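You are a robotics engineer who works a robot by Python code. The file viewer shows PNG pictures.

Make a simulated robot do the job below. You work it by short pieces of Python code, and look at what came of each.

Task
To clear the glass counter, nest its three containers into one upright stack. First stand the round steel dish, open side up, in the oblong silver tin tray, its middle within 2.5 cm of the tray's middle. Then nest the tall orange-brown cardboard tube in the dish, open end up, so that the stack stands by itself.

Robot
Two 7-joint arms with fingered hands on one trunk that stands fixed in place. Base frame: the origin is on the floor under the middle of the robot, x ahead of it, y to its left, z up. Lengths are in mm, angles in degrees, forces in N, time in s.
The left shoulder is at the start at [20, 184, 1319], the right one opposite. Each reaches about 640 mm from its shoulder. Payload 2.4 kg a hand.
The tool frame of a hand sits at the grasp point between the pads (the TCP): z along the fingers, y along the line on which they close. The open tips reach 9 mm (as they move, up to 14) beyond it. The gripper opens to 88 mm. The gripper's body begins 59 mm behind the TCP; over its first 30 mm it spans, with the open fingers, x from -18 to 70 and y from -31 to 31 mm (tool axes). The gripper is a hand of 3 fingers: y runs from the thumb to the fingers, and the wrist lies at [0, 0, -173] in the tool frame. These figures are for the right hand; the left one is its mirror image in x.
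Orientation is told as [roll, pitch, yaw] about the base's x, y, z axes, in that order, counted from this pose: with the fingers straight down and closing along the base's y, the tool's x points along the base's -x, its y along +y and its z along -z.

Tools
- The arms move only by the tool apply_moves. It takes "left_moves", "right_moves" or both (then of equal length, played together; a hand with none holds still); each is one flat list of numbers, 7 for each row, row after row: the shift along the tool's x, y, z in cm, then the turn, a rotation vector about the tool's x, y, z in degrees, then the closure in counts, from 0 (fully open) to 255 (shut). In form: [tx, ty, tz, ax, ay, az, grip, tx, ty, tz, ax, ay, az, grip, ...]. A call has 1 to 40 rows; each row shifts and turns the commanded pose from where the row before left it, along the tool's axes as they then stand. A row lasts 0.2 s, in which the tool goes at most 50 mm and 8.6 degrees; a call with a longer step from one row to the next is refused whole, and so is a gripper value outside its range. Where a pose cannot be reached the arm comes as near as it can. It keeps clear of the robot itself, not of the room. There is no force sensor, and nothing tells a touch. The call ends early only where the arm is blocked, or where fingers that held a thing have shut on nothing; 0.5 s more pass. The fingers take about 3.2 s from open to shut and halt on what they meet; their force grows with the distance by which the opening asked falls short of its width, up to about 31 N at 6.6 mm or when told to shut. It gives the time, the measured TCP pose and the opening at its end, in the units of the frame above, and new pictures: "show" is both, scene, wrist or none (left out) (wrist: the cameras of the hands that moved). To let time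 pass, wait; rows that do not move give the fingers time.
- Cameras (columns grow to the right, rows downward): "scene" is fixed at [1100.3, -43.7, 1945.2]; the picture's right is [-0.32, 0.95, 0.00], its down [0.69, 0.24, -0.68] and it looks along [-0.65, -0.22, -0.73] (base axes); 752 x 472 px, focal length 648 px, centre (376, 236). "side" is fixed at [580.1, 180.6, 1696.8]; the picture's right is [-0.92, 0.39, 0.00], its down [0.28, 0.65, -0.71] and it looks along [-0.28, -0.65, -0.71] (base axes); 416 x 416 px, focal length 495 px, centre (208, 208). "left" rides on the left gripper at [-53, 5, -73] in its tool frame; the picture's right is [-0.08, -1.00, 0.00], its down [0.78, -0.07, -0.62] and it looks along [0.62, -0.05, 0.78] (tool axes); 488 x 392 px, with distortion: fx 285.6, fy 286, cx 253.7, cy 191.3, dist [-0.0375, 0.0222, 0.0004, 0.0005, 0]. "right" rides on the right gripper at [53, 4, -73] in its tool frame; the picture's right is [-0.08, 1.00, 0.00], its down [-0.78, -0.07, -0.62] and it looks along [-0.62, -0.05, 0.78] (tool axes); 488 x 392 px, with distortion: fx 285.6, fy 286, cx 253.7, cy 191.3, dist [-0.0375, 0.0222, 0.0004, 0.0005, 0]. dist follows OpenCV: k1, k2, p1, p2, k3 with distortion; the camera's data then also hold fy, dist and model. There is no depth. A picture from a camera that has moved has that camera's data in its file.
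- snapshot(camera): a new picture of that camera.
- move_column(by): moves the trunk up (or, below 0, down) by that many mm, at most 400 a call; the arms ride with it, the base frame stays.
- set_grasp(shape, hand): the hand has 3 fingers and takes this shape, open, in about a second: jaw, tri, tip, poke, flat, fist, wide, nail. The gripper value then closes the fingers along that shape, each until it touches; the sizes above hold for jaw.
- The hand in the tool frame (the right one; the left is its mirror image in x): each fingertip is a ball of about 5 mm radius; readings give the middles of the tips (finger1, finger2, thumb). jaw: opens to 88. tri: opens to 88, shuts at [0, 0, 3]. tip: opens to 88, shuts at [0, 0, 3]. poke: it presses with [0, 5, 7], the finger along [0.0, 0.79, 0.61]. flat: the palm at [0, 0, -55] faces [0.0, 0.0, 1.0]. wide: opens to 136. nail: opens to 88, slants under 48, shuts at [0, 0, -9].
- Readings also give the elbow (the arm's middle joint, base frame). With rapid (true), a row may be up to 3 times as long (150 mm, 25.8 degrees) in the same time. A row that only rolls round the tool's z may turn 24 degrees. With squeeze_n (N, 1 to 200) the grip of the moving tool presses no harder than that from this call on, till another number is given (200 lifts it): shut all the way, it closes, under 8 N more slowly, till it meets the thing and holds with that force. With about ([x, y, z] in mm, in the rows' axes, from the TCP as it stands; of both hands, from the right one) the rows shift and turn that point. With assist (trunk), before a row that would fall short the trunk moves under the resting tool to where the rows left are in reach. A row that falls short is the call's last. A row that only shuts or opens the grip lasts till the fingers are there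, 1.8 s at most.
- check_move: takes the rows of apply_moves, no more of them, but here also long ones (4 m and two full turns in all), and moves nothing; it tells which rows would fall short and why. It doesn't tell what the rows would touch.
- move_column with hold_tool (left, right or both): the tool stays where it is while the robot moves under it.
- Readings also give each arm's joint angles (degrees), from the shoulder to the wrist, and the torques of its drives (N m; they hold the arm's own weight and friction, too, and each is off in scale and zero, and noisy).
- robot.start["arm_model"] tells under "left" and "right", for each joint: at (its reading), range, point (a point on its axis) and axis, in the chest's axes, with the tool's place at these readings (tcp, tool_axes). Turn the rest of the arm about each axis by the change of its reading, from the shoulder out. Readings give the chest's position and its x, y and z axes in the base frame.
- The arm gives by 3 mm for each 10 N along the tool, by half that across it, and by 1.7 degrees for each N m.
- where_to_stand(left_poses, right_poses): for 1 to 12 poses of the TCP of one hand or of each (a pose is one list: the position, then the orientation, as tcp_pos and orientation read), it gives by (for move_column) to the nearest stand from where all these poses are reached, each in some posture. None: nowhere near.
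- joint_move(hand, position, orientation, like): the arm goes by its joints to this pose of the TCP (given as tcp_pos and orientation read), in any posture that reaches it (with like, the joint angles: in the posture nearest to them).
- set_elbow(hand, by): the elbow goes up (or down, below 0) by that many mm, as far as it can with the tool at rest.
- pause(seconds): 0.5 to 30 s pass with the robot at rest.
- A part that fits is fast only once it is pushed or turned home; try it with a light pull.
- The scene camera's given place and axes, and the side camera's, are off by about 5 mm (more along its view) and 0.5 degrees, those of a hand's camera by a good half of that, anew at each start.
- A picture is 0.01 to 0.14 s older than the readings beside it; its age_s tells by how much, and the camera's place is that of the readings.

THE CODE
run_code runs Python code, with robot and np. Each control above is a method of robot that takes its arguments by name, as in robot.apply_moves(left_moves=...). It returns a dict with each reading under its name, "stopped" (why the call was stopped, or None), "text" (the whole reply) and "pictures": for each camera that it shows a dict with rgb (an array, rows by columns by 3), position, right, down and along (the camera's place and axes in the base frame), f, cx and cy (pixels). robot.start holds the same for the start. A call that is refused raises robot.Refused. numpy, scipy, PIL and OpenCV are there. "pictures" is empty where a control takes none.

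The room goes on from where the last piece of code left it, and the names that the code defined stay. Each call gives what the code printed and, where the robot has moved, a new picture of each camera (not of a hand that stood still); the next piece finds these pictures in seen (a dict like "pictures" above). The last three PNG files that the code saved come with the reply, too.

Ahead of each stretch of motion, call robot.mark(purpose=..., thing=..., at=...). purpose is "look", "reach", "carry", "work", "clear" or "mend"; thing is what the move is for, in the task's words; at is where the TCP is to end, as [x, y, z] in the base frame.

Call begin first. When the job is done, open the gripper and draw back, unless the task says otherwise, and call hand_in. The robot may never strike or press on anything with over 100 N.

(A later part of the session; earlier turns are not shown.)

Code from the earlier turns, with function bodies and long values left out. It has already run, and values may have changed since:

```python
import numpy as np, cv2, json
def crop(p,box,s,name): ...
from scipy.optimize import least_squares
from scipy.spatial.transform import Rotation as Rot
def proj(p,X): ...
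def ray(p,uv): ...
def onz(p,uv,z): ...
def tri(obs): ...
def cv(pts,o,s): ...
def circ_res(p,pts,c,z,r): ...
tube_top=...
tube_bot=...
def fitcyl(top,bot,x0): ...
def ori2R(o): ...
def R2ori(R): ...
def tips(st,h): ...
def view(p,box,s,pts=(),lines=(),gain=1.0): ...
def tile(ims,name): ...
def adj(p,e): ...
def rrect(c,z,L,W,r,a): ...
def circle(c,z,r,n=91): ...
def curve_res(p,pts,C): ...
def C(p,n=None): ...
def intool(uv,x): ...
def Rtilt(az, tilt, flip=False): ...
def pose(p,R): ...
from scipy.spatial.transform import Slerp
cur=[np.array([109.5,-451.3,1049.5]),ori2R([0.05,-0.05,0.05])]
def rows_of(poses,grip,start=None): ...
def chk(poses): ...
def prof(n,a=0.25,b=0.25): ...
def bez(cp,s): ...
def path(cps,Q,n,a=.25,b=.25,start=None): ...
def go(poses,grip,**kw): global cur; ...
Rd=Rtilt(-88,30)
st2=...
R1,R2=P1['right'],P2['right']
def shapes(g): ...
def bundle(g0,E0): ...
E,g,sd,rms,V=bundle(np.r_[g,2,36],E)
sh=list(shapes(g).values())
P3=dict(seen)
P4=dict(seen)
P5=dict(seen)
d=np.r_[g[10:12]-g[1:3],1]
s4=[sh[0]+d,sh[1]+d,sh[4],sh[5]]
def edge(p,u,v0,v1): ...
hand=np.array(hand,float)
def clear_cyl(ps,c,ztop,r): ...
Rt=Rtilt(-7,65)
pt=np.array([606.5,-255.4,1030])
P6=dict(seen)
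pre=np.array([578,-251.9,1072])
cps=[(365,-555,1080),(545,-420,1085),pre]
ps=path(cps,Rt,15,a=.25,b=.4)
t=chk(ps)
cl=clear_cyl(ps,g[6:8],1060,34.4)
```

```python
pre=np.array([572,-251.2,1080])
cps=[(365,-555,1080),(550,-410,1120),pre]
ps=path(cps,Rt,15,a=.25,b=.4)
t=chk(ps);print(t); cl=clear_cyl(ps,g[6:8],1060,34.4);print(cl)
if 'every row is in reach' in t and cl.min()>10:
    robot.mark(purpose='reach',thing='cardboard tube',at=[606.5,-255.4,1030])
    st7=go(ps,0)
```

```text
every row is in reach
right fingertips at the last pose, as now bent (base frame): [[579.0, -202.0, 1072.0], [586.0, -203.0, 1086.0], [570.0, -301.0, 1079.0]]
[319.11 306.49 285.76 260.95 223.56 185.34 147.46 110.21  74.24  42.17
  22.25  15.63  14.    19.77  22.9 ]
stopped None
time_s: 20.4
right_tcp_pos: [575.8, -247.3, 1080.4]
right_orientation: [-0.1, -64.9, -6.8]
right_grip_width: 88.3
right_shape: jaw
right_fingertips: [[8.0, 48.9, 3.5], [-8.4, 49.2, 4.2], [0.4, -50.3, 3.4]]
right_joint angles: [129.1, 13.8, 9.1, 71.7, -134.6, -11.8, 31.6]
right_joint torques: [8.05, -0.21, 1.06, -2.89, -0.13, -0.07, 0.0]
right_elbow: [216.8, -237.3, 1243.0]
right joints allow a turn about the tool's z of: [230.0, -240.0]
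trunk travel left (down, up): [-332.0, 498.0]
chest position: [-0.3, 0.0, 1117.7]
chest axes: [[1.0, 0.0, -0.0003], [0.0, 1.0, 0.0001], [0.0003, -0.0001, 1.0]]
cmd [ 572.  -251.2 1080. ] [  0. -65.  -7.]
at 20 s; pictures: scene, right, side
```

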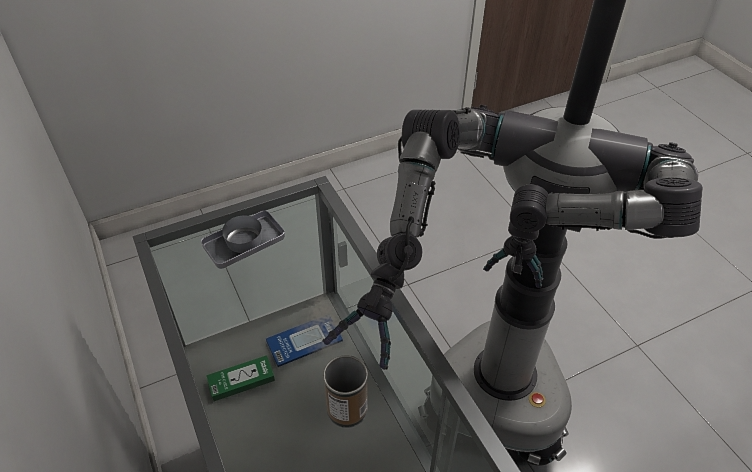

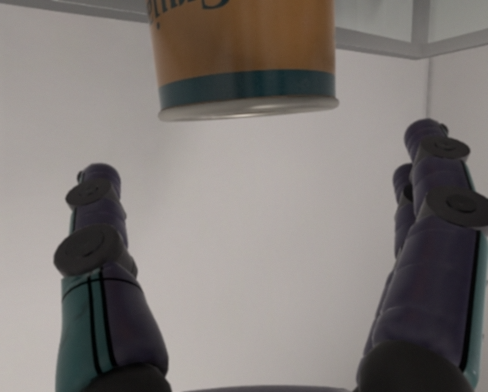

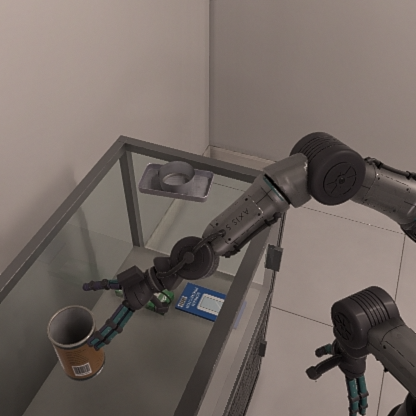

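```python
P7=dict(seen)
for k in P7: P7[k]['name']=k
T7=tips(st7,'right')
def tcp_from_cam(p):
    B0=np.stack([R2['right'],R2['down'],R2['along']],1); Q0=ori2R(st2['right_orientation'])
    B=np.stack([p['right'],p['down'],p['along']],1); Q=Rot.from_matrix(B@np.linalg.inv(B0)@Q0).as_matrix()
    return p['position']-Q@np.array([52.9,3.7,-72.85]),Q
q,Q=tcp_from_cam(P7['right']);print(q,R2ori(Q))
view(C(P7['right']),(130,0,360,140),6,lines=sh,gain=1.6).save('a.png')
tile([view(C(P7['scene']),(310,310,410,430),7,T7,lines=sh[2:4],gain=1.5),view(C(P7['side']),(35,270,145,390),7,T7,lines=sh[2:4],gain=1.5)],'b.png')
tile([view(C(P7['scene']),(195,200,295,275),8,lines=[s4[0],s4[2]],gain=1.5),view(C(P7['side']),(130,145,220,220),8,lines=[s4[0],s4[2]],gain=1.5)],'c.png')
```

```text
[ 575.66 -247.46 1080.76] [ -0.02 -64.74  -6.92]
at 20 s; pictures: a.png, b.png, c.png
```

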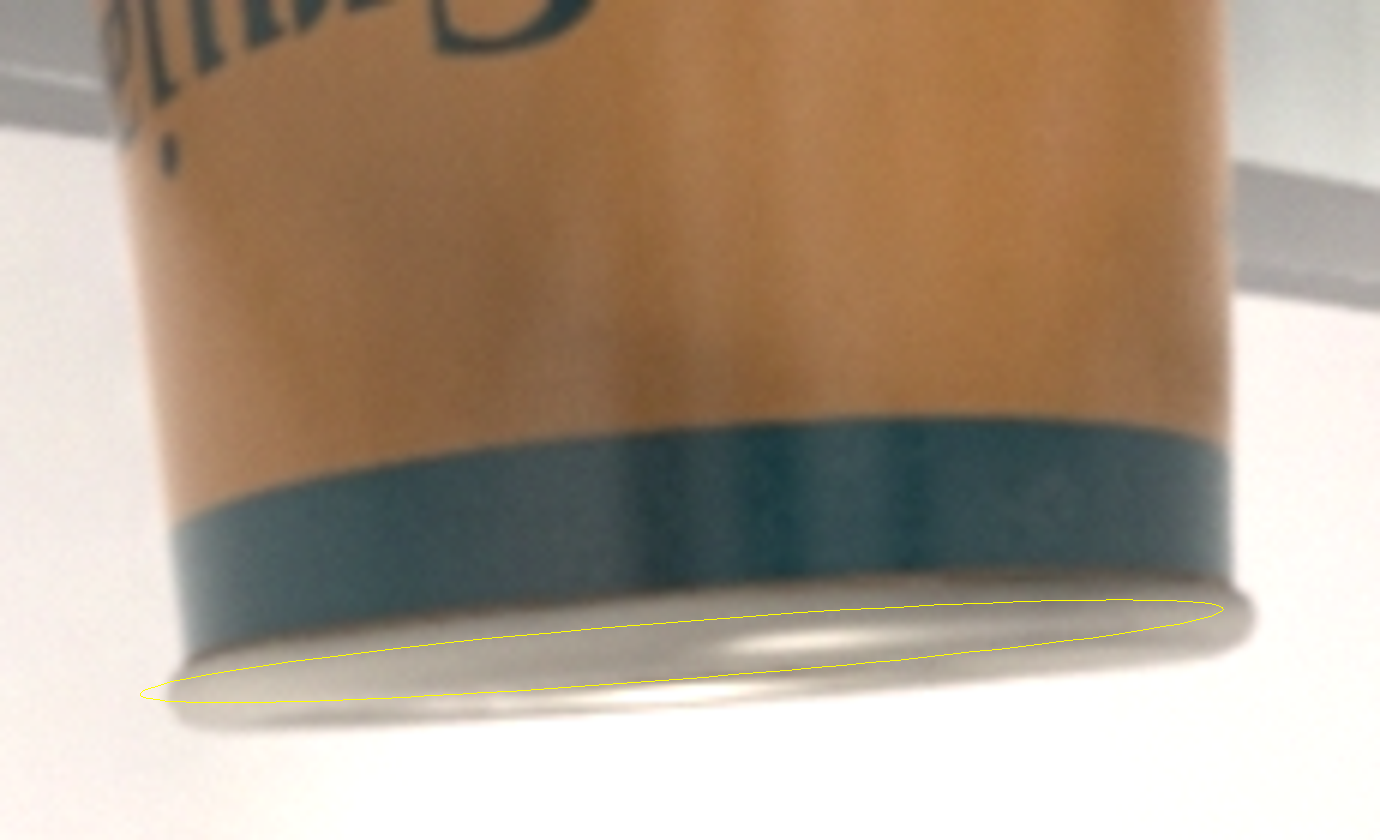

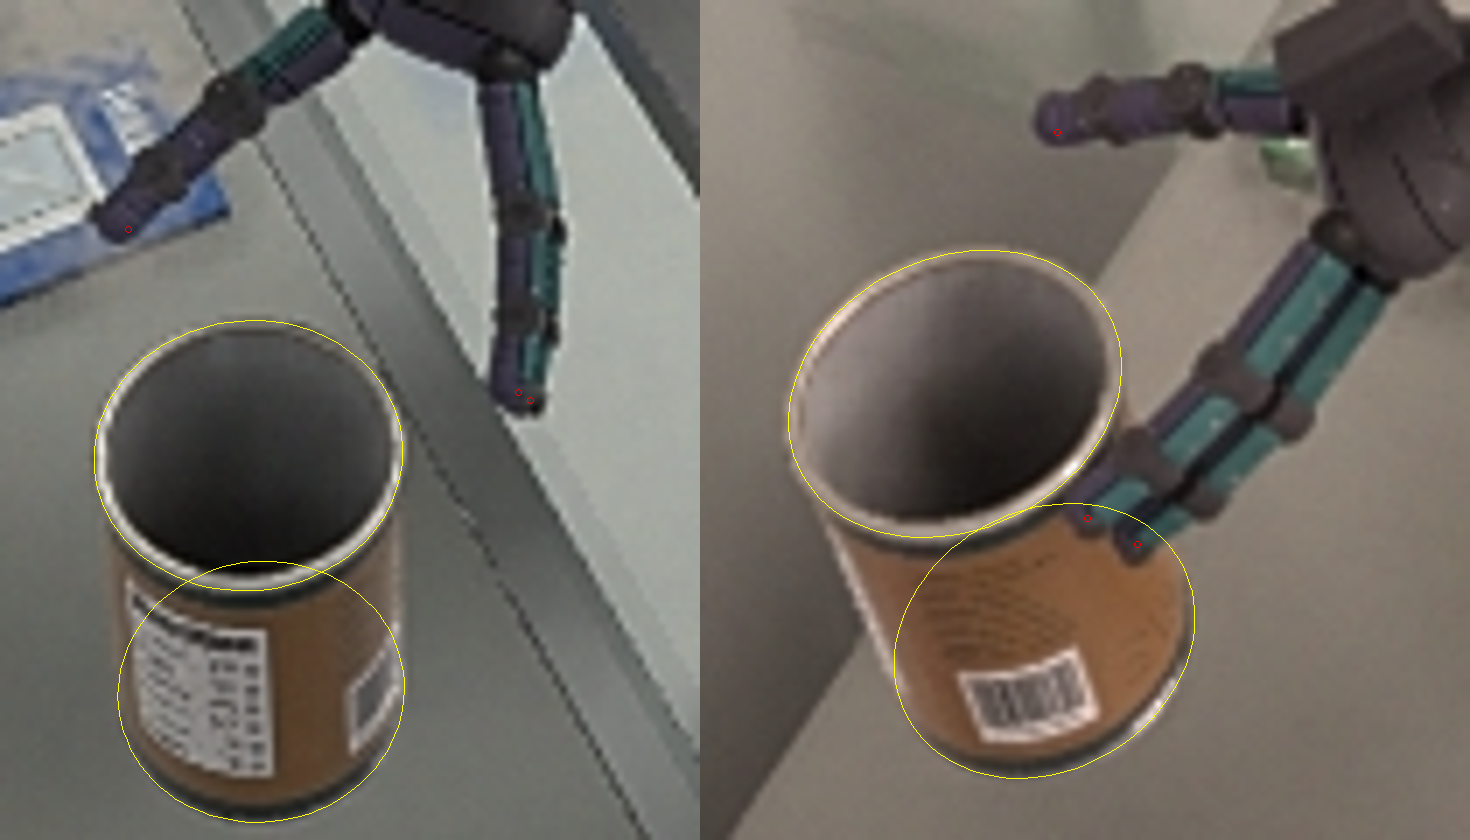

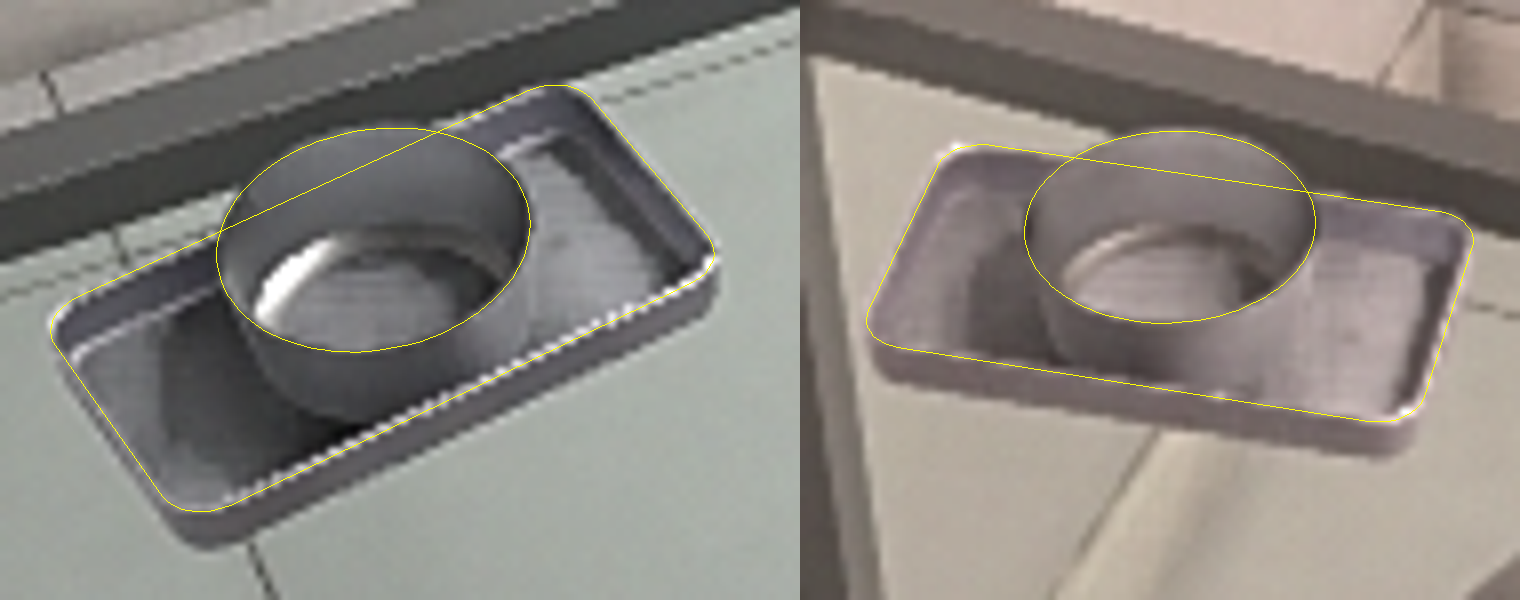

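```python
cur[0]=np.array([575.3,-249.3,1080.0])
pt=np.array([607.2,-255.7,1033])
ps=path([(590,-253.6,1056),pt],Rt,7,a=.3,b=.6)
t=chk(ps);print(t); cl=clear_cyl(ps,g[6:8],1060,34.4);print(cl)
if 'every row is in reach' in t and cl.min()>3:
    robot.mark(purpose='reach',thing='cardboard tube',at=[607.2,-255.7,1033])
    st8=go(ps+[ps[-1]]*2,[0]*7+[255]*2,squeeze_n=10)
```

```text
every row is in reach
right fingertips at the last pose, as now bent (base frame): [[610.0, -209.0, 1025.0], [618.0, -209.0, 1039.0], [602.0, -307.0, 1032.0]]
[18.57 12.65  9.88  8.62  6.45  4.82  4.33]
stopped None
time_s: 24.0
right_tcp_pos: [605.2, -259.0, 1032.0]
right_orientation: [0.0, -64.9, -7.0]
right_grip_width: 60.8
right_shape: jaw
right_fingertips: [[7.9, 35.7, 3.4], [-7.6, 34.1, 4.1], [-0.3, -37.7, 3.4]]
right_joint angles: [114.3, 13.2, 10.7, 54.7, -134.6, -8.1, 30.8]
right_joint torques: [8.52, -0.53, 0.84, -2.7, -0.03, -0.12, 0.04]
right_elbow: [243.5, -235.0, 1192.5]
right joints allow a turn about the tool's z of: [230.0, -240.0]
trunk travel left (down, up): [-332.0, 498.0]
chest position: [-0.4, 0.0, 1117.7]
chest axes: [[1.0, 0.0, -0.0003], [0.0, 1.0, 0.0001], [0.0003, -0.0001, 1.0]]
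cmd [ 607.2 -255.7 1033. ] [ -0. -65.  -7.]
at 24 s; pictures: scene, right, side
```

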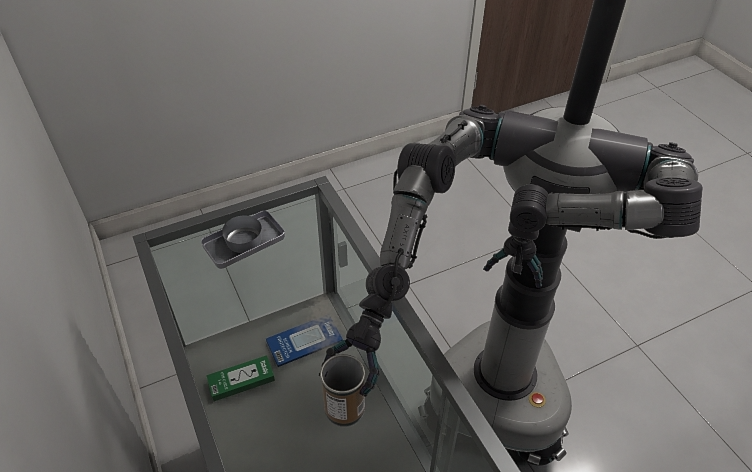

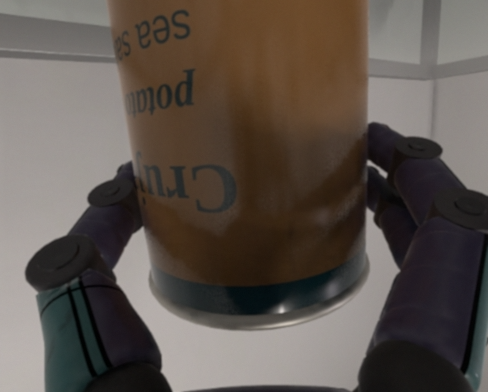

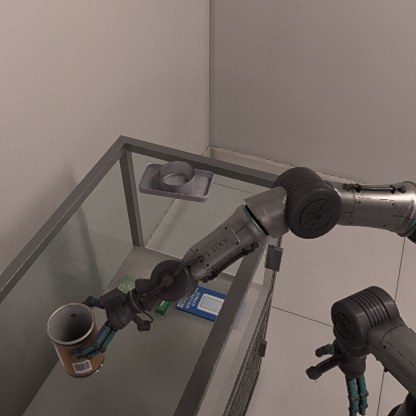

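```python
P8=dict(seen)
for k in P8: P8[k]['name']=k
T8=tips(st8,'right')
view(C(P8['right']),(60,0,440,350),3,T8,lines=sh[2:4],gain=1.8).save('a.png')
tile([view(C(P8['scene']),(305,335,390,435),8,T8,lines=sh[2:4],gain=1.5),view(C(P8['side']),(35,290,125,390),8,T8,lines=sh[2:4],gain=1.5)],'b.png')
```

```text
at 24 s; pictures: a.png, b.png
```

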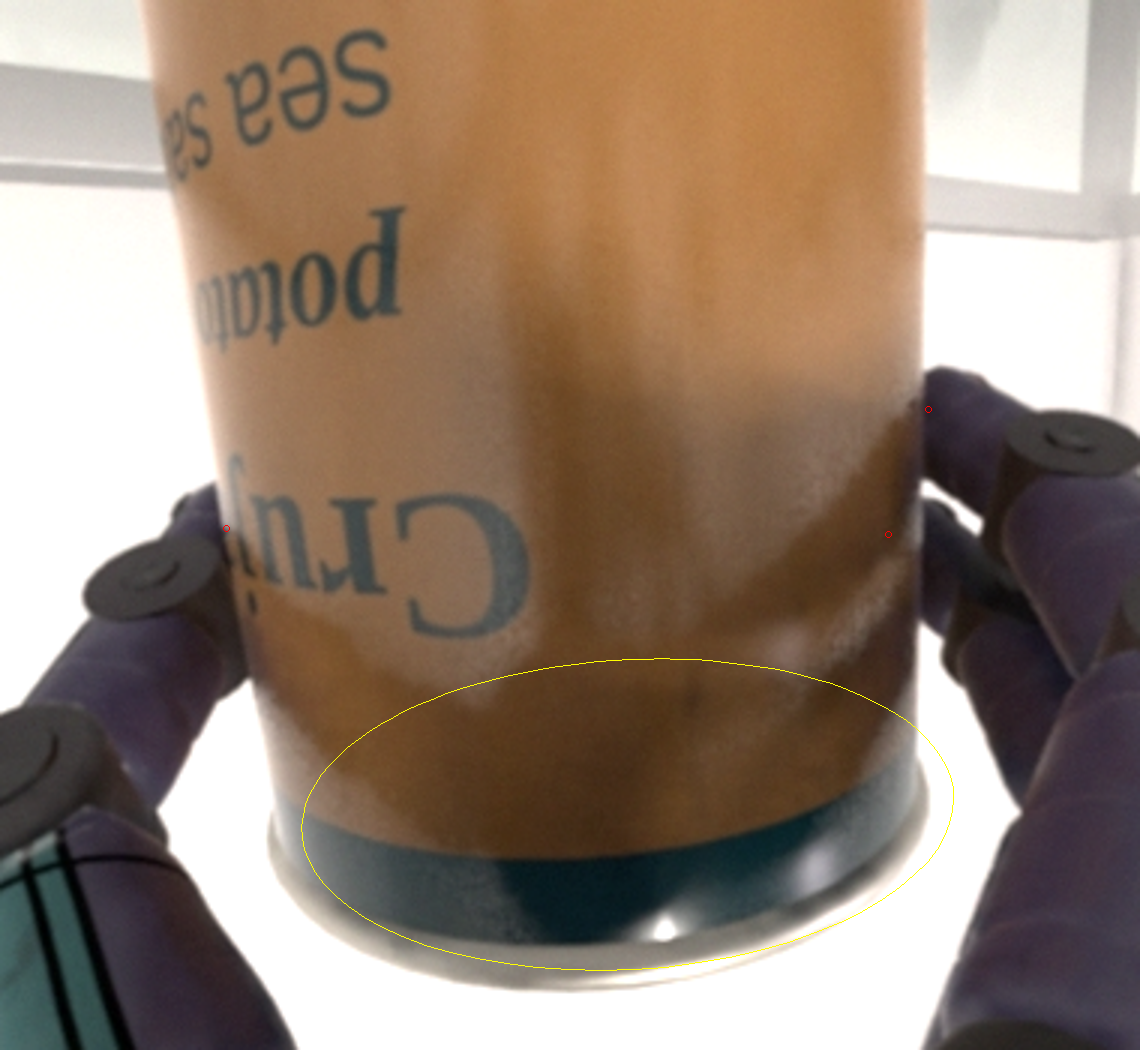

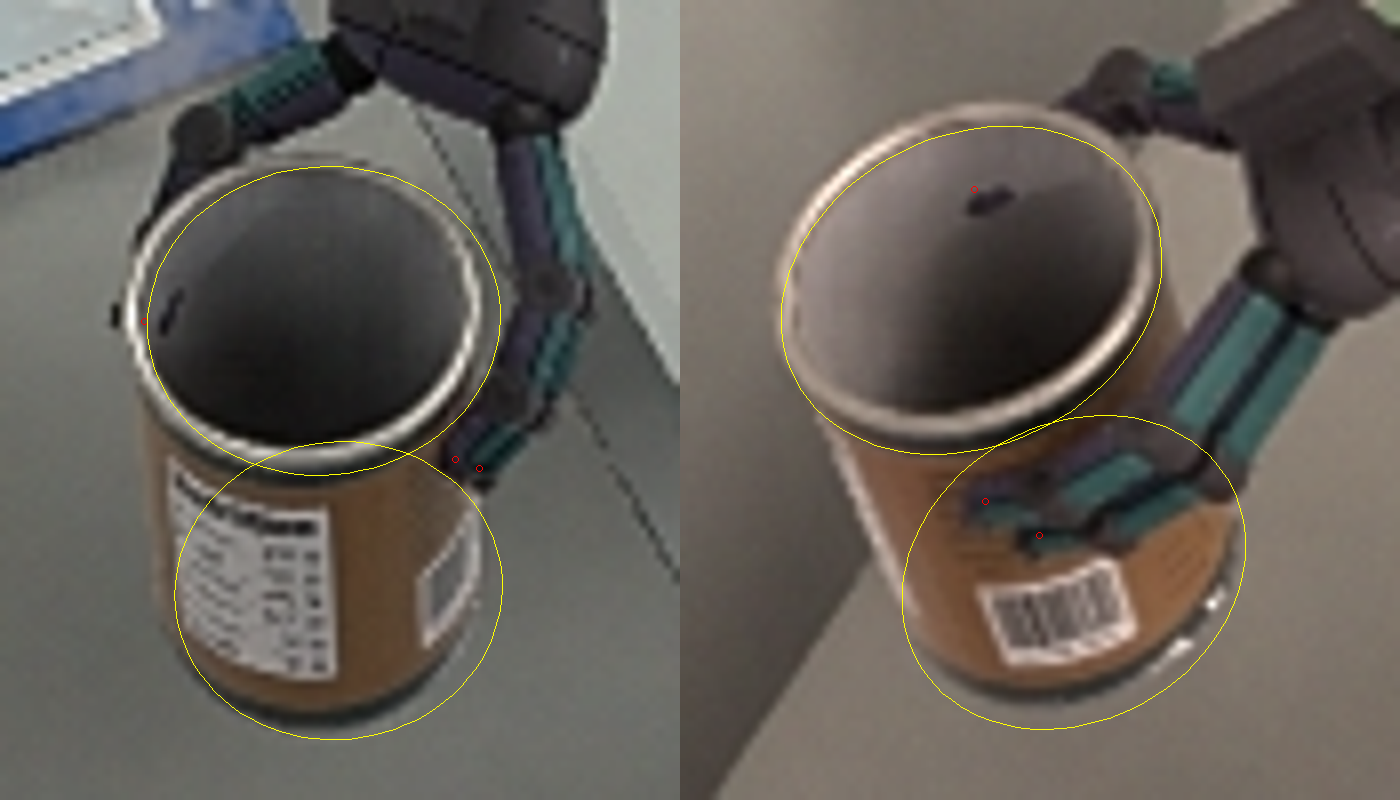

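```python
def ring(c,ax,r,n=91):
    ax=ax/np.linalg.norm(ax); u=np.cross([0,1,0],ax);u/=np.linalg.norm(u);v=np.cross(ax,u); t=np.linspace(0,2*np.pi,n)[:,None]
    return c+r*(np.cos(t)*u+np.sin(t)*v)
def fit_tube(top,bot,x0):
    def f(x):
        ax=np.array([x[3],x[4],1.]);ax/=np.linalg.norm(ax)
        return np.concatenate([curve_res(C(p),q,ring(x[:3]+g[8]*ax,ax,g[9])) for p,q in top]+[curve_res(C(p),q,ring(x[:3],ax,g[9])) for p,q in bot])
    r=least_squares(f,np.r_[x0,0,0],x_scale=[1,1,1,.01,.01]); return r.x[:3],np.degrees(r.x[3:]),np.sqrt(np.mean(r.fun**2))
oa,ob=((305,335),8),((35-680/8,290),8)
top=[(P8['scene'],cv([(127,310),(160,225),(225,172),(305,156),(395,180),(455,235),(479,305),(457,380),(392,442),(297,467),(208,443),(147,385)],*oa)),
 (P8['side'],cv([(778,297),(814,210),(890,135),(1002,99),(1090,124),(1140,175),(1156,240),(1128,318),(1052,388),(940,428),(855,408),(797,358)],*ob))]
bot=[(P8['scene'],cv([(200,680),(250,713),(312,725),(385,708),(445,665)],*oa)),(P8['side'],cv([(955,683),(1035,704),(1120,686),(1190,640),(1228,580)],*ob))]
print(fit_tube(top,bot,[607,-260,952]), fit_tube(tube_top[:2],tube_bot[:2],[607,-260,952]))
def sil(p,vsL,vsR,guess):
    a=p['rgb'].astype(float); ch=a[...,2]; out=[]
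    for side,vs in ((0,vsL),(1,vsR)):
        for v in vs:
            u0=int(guess(side,v)); row=ch[v-1:v+2,u0-8:u0+9].mean(0); dd=np.diff(row)*(1 if side else -1); i=dd.argmax(); k=np.arange(max(i-1,0),min(i+2,len(dd))); w=np.clip(dd[k],0,None)
            out.append((u0-8+(w*k).sum()/w.sum()+1,v+.5))
    return np.array(out)
guess=lambda s,v:(369-v*0.015 if s else 106.5+v*0.168)
def fit_sil(p,x0,z):
    U=sil(p,list(range(65,150,8))+[238,246,254],list(range(85,118,6))+[215,225,235,243],guess); pc=C(p)
    rs=np.array([ray(pc,u) for u in U])
    def f(x):
        n=np.cross(rs,[x[2],x[3],1]);n/=np.linalg.norm(n,axis=1)[:,None]
        return np.abs(n@(np.r_[x[:2],z]-pc['position']))-33.0
    r=least_squares(f,np.r_[x0,0,0]); return r.x[:2],np.degrees(r.x[2:]),np.sqrt(np.mean(r.fun**2))
print(fit_sil(P8['right'],[607,-260],1032),tcp_from_cam(P8['right'])[0],R2ori(tcp_from_cam(P8['right'])[1]))
```

```text
(array([ 606.29, -261.02,  953.31]), array([0.39, 0.04]), np.float64(0.3450455522118272)) (array([ 607.43, -255.91,  952.57]), array([ 0.05, -0.05]), np.float64(0.3385592020496785))
(array([ 605.49, -258.69]), array([-0.34, -0.12]), np.float64(0.08713560740977785)) [ 603.48 -256.56 1032.49] [ -0.26 -64.69  -6.72]
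at 24 s; pictures: none, as the robot has not moved
```

```python
cur[0]=np.array([603.9,-257.6,1033.])
az=-54; Rp=Rtilt(az,65); a=np.radians(az)
fw=np.array([np.cos(a),np.sin(a)]); lt=np.array([-np.sin(a),np.cos(a)])
dishc=np.array([318.3,-592.6]); tp=dishc-2.5*fw+2.2*lt
ps=path([(603,-257.6,1100),(560,-390,1100),(430,-535,1100),(tp[0]+8,tp[1]+6,1108),(tp[0],tp[1],1076)],Rp,20,a=.4,b=.45)
t=chk(ps+[(np.r_[tp,1034],Rp)]);print(t)
print([(round(np.linalg.norm(p[:2]-dishc)),round(p[2]-80.5)) for p,R in ps])
if 'every row is in reach' in t:
    robot.mark(purpose='carry',thing='cardboard tube',at=[float(tp[0]),float(tp[1]),1035.5])
    st9=go(ps,255)
```

```text
every row is in reach
right fingertips at the last pose, as now bent (base frame): [[348.0, -568.0, 1026.0], [351.0, -574.0, 1040.0], [291.0, -613.0, 1033.0]]
[(440, 956), (438, 966), (429, 979), (412, 991), (388, 1000), (359, 1006), (327, 1011), (294, 1014), (260, 1016), (226, 1018), (192, 1019), (158, 1019), (125, 1019), (94, 1018), (66, 1016), (42, 1014), (23, 1010), (10, 1004), (4, 998), (3, 996)]
stopped None
time_s: 28.4
right_tcp_pos: [320.2, -587.5, 1076.6]
right_orientation: [0.5, -64.8, -54.6]
right_grip_width: 60.2
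right_shape: jaw
right_fingertips: [[7.0, 33.6, 3.3], [-7.6, 34.1, 4.1], [-0.3, -37.7, 3.4]]
right_joint angles: [169.0, 44.0, -37.3, 95.9, -148.8, -26.1, 39.7]
right_joint torques: [2.4, -7.23, 1.87, -2.73, -0.05, -0.15, 0.01]
right_elbow: [73.0, -362.4, 1271.6]
right joints allow a turn about the tool's z of: [130.0, -240.0]
trunk travel left (down, up): [-332.0, 498.0]
chest position: [-0.6, -0.8, 1119.2]
chest axes: [[1.0, 0.0, -0.0003], [0.0, 1.0, 0.0002], [0.0003, -0.0002, 1.0]]
cmd [ 318.61 -589.28 1076.  ] [ -0. -65. -54.]
at 28 s; pictures: scene, right, side
```

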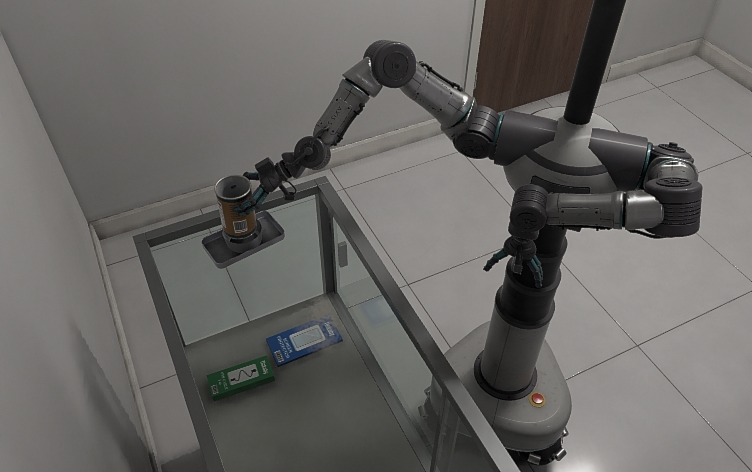

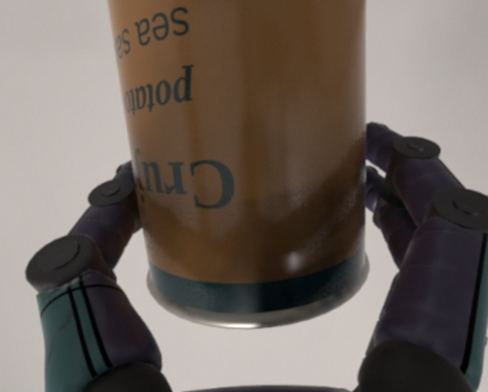

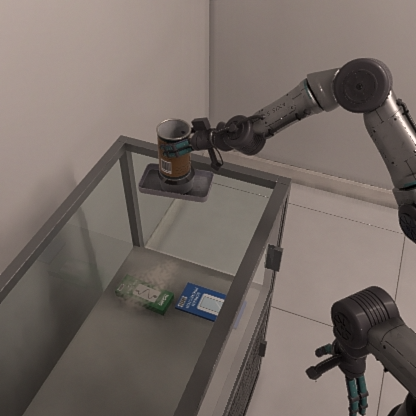

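```python
P9=dict(seen)
for k in P9: P9[k]['name']=k
print(fit_sil(P9['right'],dishc,1076),tcp_from_cam(P9['right'])[0],R2ori(tcp_from_cam(P9['right'])[1]))
ln=[circle(dishc,995.5,34.3),circle(dishc,995.5+107.5,34.3),circle(dishc,987,39.5)]
tile([view(C(P9['scene']),(205,168,275,263),10,lines=ln,gain=1.6),view(C(P9['side']),(140,110,210,205),10,lines=ln,gain=1.6)],'a.png')
tile([view(C(P9['scene']),(205,168,275,263),10,gain=1.7),view(C(P9['side']),(140,110,210,205),10,gain=1.7)],'b.png')
```

```text
(array([ 318.61, -592.05]), array([-1.02,  0.95]), np.float64(0.037328014213801775)) [ 319.1  -588.9  1077.37] [  0.21 -64.76 -54.26]
at 28 s; pictures: a.png, b.png
```

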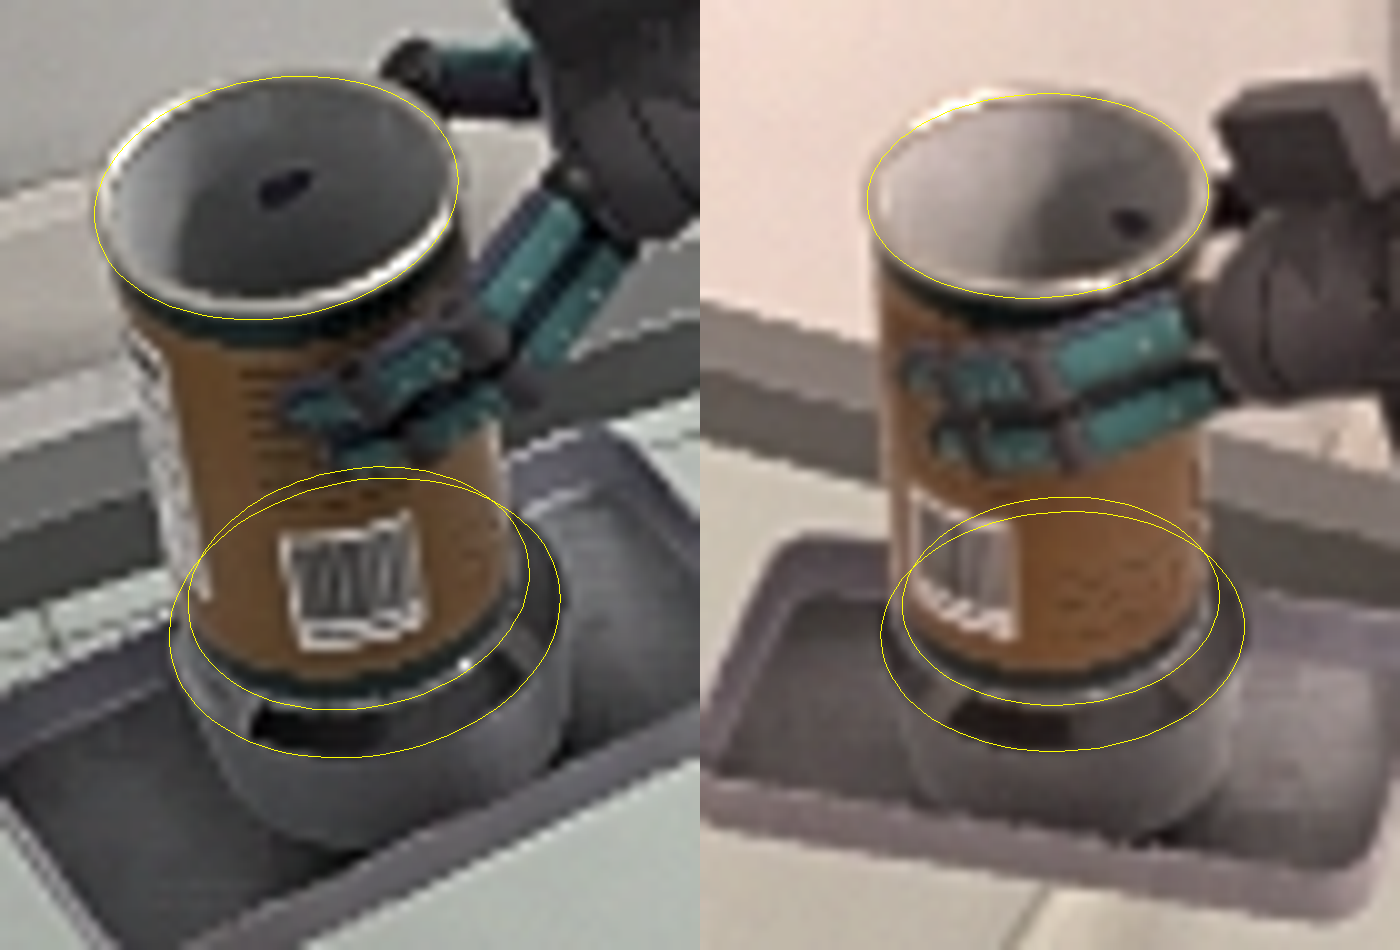

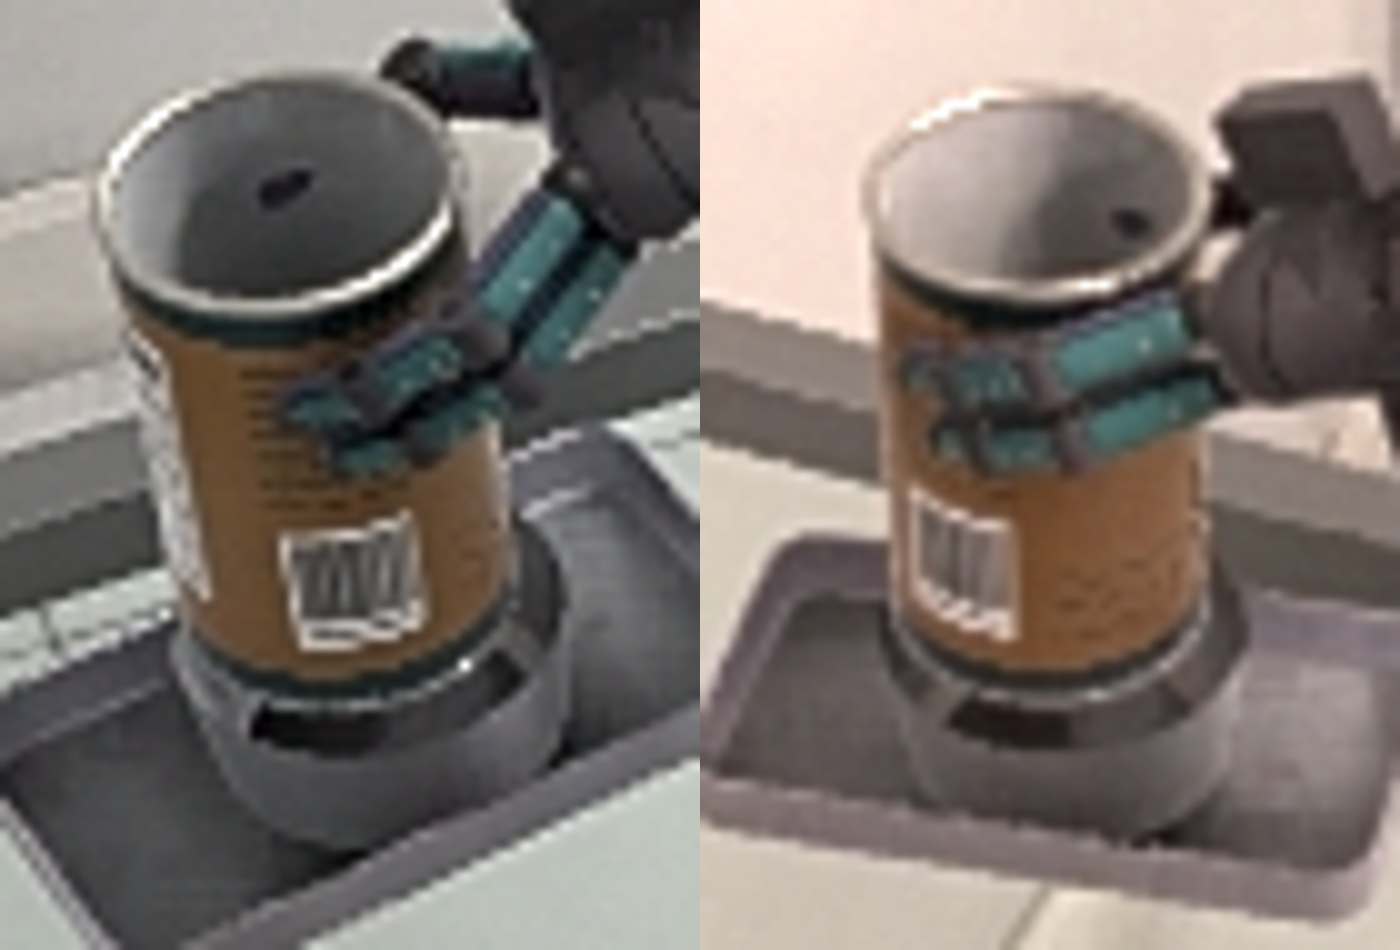

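```python
oa,ob=((205,168),10),((140-70,110),10)
top=[(P9['scene'],cv([(93,208),(130,135),(200,88),(295,70),(390,92),(440,130),(460,182),(435,248),(360,298),(255,318),(170,303),(115,262)],*oa)),
 (P9['side'],cv([(864,197),(895,135),(960,96),(1045,87),(1135,108),(1190,147),(1208,195),(1180,252),(1110,290),(1030,300),(945,284),(885,245)],*ob))]
bot=[(P9['scene'],cv([(205,672),(260,700),(335,712),(415,696),(485,655),(520,595)],*oa)),(P9['side'],cv([(910,650),(970,692),(1045,706),(1125,691),(1185,655),(1210,610)],*ob))]
ft=fit_tube(top,bot,[318,-592,996]);print(ft)
dd=[(P7['scene'],cv([(217,255),(245,188),(310,142),(395,125),(480,148),(525,195),(533,235),(500,297),(430,340),(350,352),(275,334),(232,298)],(195,200),8)),
 (P7['side'],cv([(1026,230),(1060,170),(1120,137),(1185,128),(1265,153),(1318,220),(1290,280),(1230,313),(1160,323),(1080,303)],(30,145),8)),
 (P9['scene'],cv([(564,595),(540,530),(170,645),(340,756),(520,683)],*oa)),(P9['side'],cv([(1249,625),(883,640),(1050,750),(1190,714),(950,730)],*ob))]
r=least_squares(lambda x:np.concatenate([curve_res(C(p),q,circle(x[:2],x[2],39.5)) for p,q in dd]),[318,-592,987]);print('dish',r.x)
dish_now=r.x
```

```text
(array([ 320.39, -593.4 ,  996.83]), array([-0.74,  0.93]), np.float64(0.2466986487499114))
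dish [ 318.04 -591.94  987.06]
at 28 s; pictures: none, as the robot has not moved
```

```python
ax=np.array([np.radians(-0.82),np.radians(0.93),1]);ax/=np.linalg.norm(ax)
Rc=Rot.from_rotvec(np.cross(ax,[0,0,1])).as_matrix()
Rp2=Rc@Rp
end=np.r_[cur[0][:2]+[-1.0,0.2],1035.0]
s=prof(9,.3,.7); k=np.clip(s/0.3,0,1)
Rs=Slerp([0,1],Rot.from_matrix([Rp,Rp2]))(k).as_matrix()
ps=[(np.r_[cur[0][:2]+(end[:2]-cur[0][:2])*kk,cur[0][2]+(end[2]-cur[0][2])*ss],Q) for ss,kk,Q in zip(s,k,Rs)]
t=chk(ps);print(t)
if 'every row is in reach' in t:
    robot.mark(purpose='carry',thing='cardboard tube',at=[float(v) for v in end])
    st10=go(ps,255)
```

```text
every row is in reach
right fingertips at the last pose, as now bent (base frame): [[346.0, -568.0, 1027.0], [350.0, -574.0, 1041.0], [290.0, -613.0, 1034.0]]
stopped None
time_s: 30.6
right_tcp_pos: [318.6, -588.5, 1040.3]
right_orientation: [-0.4, -64.3, -53.8]
right_grip_width: 59.8
right_shape: jaw
right_fingertips: [[7.0, 33.6, 3.3], [-7.6, 34.1, 4.1], [-0.3, -37.7, 3.4]]
right_joint angles: [167.4, 51.1, -35.0, 96.2, -154.5, -31.3, 40.5]
right_joint torques: [-0.53, -2.42, 0.15, 0.84, 0.51, 1.15, 0.02]
right_elbow: [69.3, -379.5, 1250.4]
right joints allow a turn about the tool's z of: [130.0, -230.0]
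trunk travel left (down, up): [-332.0, 498.0]
chest position: [0.1, 0.7, 1118.5]
chest axes: [[1.0, 0.0, 0.0002], [0.0, 1.0, -0.0006], [-0.0002, 0.0006, 1.0]]
cmd [ 317.61 -589.08 1035.  ] [ -0.26 -63.77 -53.76]
at 31 s; pictures: scene, right, side
```

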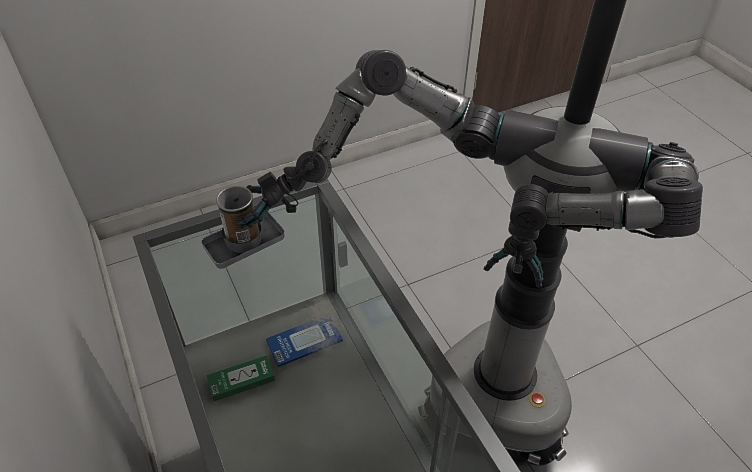

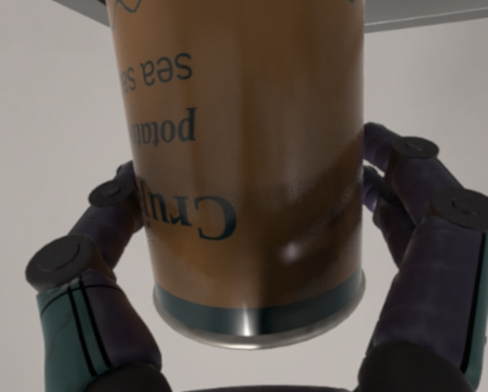

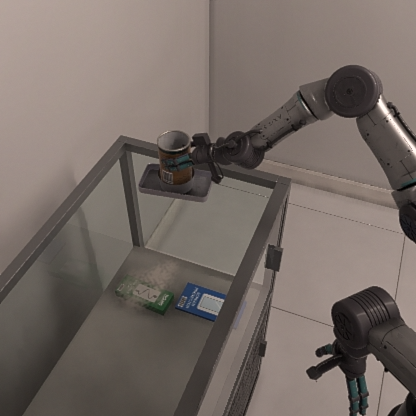

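```python
P10=dict(seen)
for k in P10: P10[k]['name']=k
print(fit_sil(P10['right'],dishc,1035),tcp_from_cam(P10['right'])[0],R2ori(tcp_from_cam(P10['right'])[1]))
for P in (P8,P9,P10): print([round(edge(P['right'],u,a,b),2) for u,a,b in [(240,270,298),(240,302,322)]])
dc=dish_now[:2]
ln=[circle(dc,956+107.5,34.3),circle(dc,987,39.5),sh[4]]
tile([view(C(P10['scene']),(198,180,290,272),8,lines=ln,gain=1.6),view(C(P10['side']),(132,120,220,212),8,lines=ln,gain=1.6)],'a.png')
tile([view(C(P10['scene']),(198,180,290,272),8,gain=1.6),view(C(P10['side']),(132,120,220,212),8,gain=1.6)],'b.png')
```

```text
(array([ 316.94, -591.11]), array([ 0.54, -0.43]), np.float64(0.05306659716878008)) [ 316.78 -586.65 1040.86] [ -0.44 -64.15 -53.73]
[np.float64(286.31), np.float64(315.32)]
[np.float64(283.24), np.float64(320.53)]
[np.float64(278.22), np.float64(312.22)]
at 31 s; pictures: a.png, b.png
```

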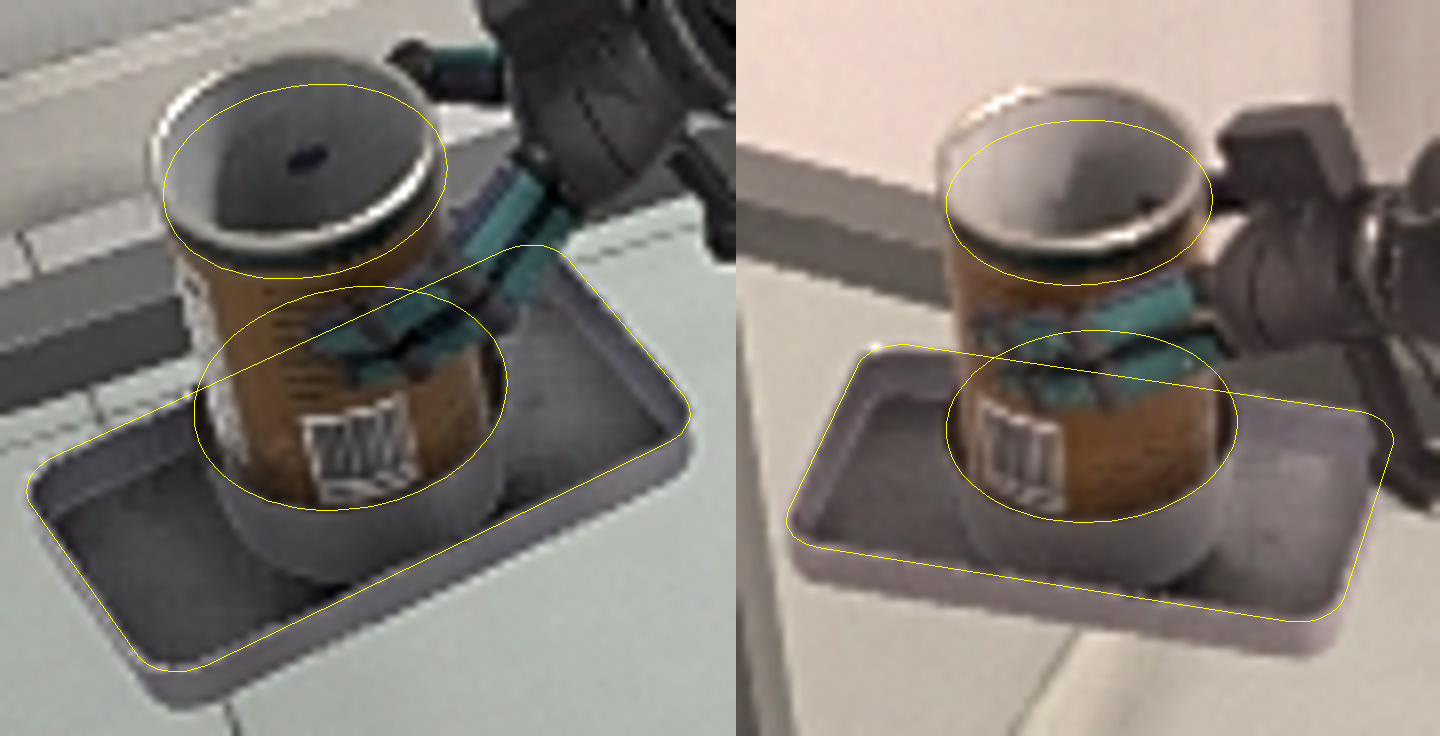

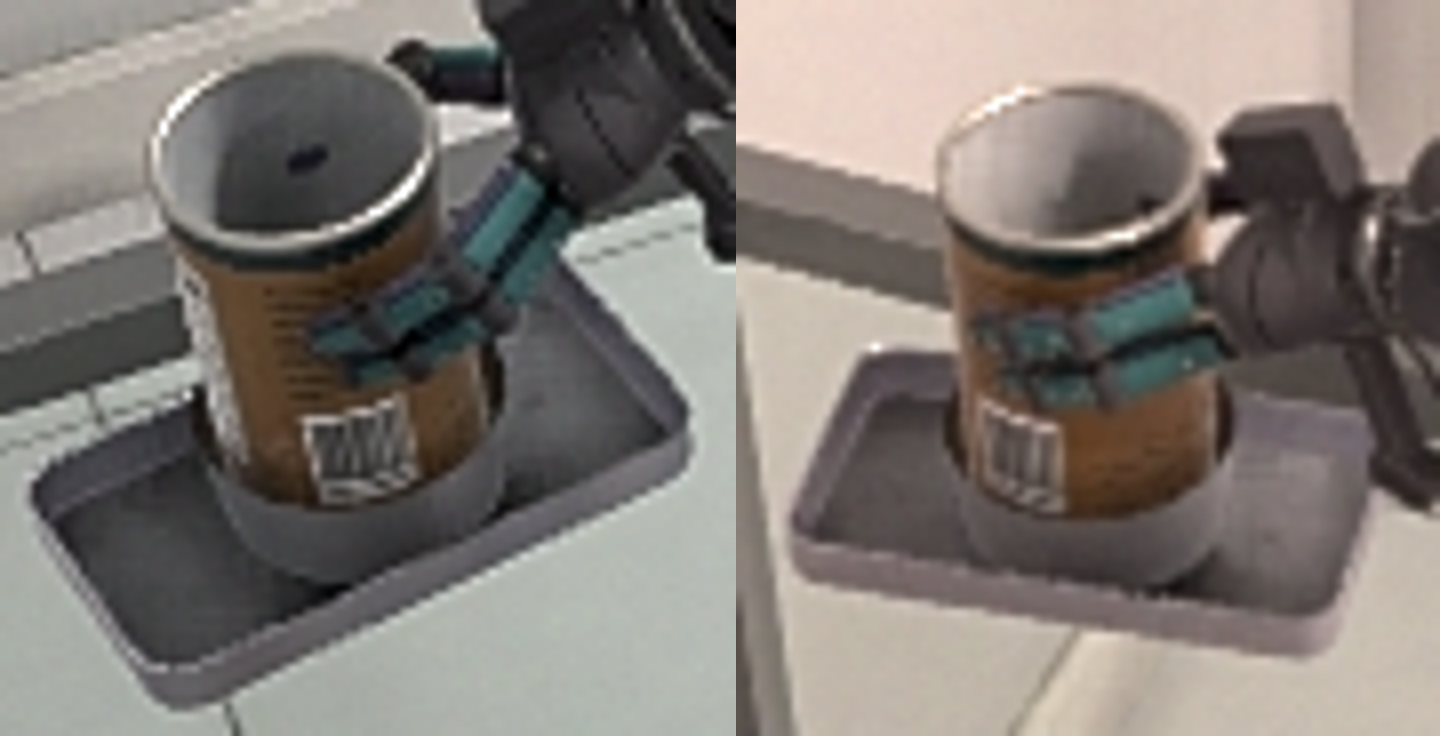

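```python
oa,ob=((198,180),8),((132-92,120),8)
tt=[(P10['scene'],cv([(146,162),(175,103),(235,63),(310,49),(385,68),(420,100),(435,140),(414,195),(355,236),(275,251),(207,238),(163,207)],*oa)),
 (P10['side'],cv([(937,170),(962,122),(1015,92),(1080,84),(1150,102),(1190,132),(1206,170),(1183,213),(1130,243),(1065,252),(998,238),(953,207)],*ob))]
r=least_squares(lambda x:np.concatenate([curve_res(C(p),q,circle(x[:2],x[2],x[3])) for p,q in tt]),[318,-592,1073,34.3]);print('tube top',r.x,'foot z',r.x[2]-g[8])
def avg(cam,n=6):
    out=[robot.snapshot(camera=cam)['pictures'][cam] for _ in range(n)]
    p=dict(out[0]);p['rgb']=np.mean([o['rgb'] for o in out],0).astype(np.uint8);p['name']=cam;return p
ln=[circle(dc,987,39.5)]
tile([view(C(P10['scene']),(215,205,270,260),13,gain=2.2),view(C(P10['side']),(150,145,205,200),13,gain=2.2)],'b.png')
```

```text
tube top [ 319.12 -593.42 1074.09   34.68] foot z 966.6337405368719
at 31 s; pictures: b.png
```

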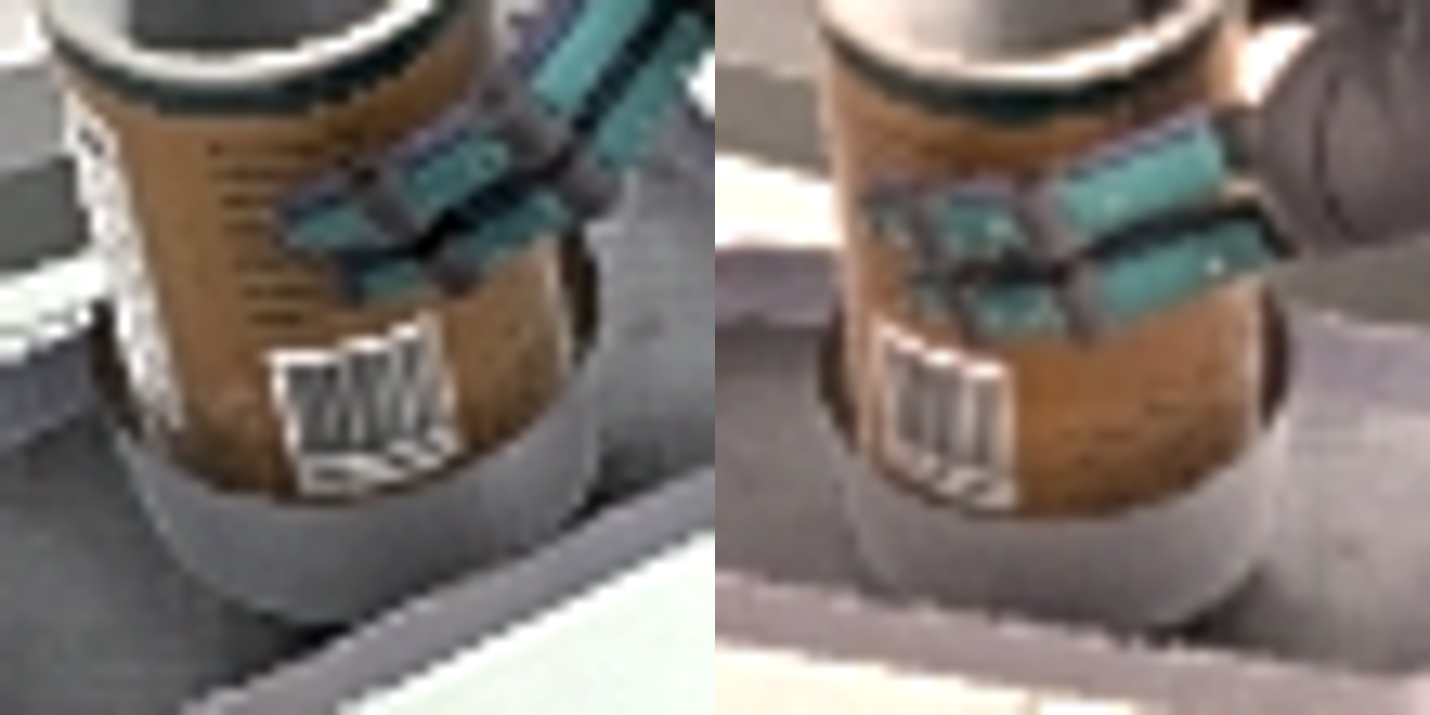

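```python
p0=cur[0].copy(); p1=p0+[0,0,4.5]
rel=[(p0+[0,0,2.5],Rp2),(p1,Rp2),(p1,Rp2),(p1,Rp2)]
back=np.r_[-fw,0]; fin=p1+95*back+[0,0,90]
ret=path([p1+50*back+[0,0,32],fin],Rp2,10,a=.5,b=.4,start=(p1,Rp2))
t=chk(rel+ret);print(t); cl=clear_cyl(rel+ret,np.array([318.8,-593.2]),1075,34.4);print(cl)
if 'every row is in reach' in t:
    robot.mark(purpose='clear',thing='cardboard tube',at=[float(v) for v in fin])
    st11=go(rel+ret,[255]+[0]*13)
```

```text
right hand would fall short: row 11, 13 (row 11: joint 1, 5 at its end (1 is at the shoulder); short by 20.0 mm and 0.0 degrees; another posture of the arm reaches the last pose; with assist the robot looks for a place from which the rows are in reach)
right fingertips at the last pose, as now bent (base frame): [[290.0, -491.0, 1121.0], [295.0, -497.0, 1135.0], [234.0, -536.0, 1129.0]]
[ 6.46  6.46  6.46  6.46  7.3   8.42 12.03 18.91 28.39 41.43 56.73 70.7
 80.27 83.56]
at 31 s; pictures: scene, side
```

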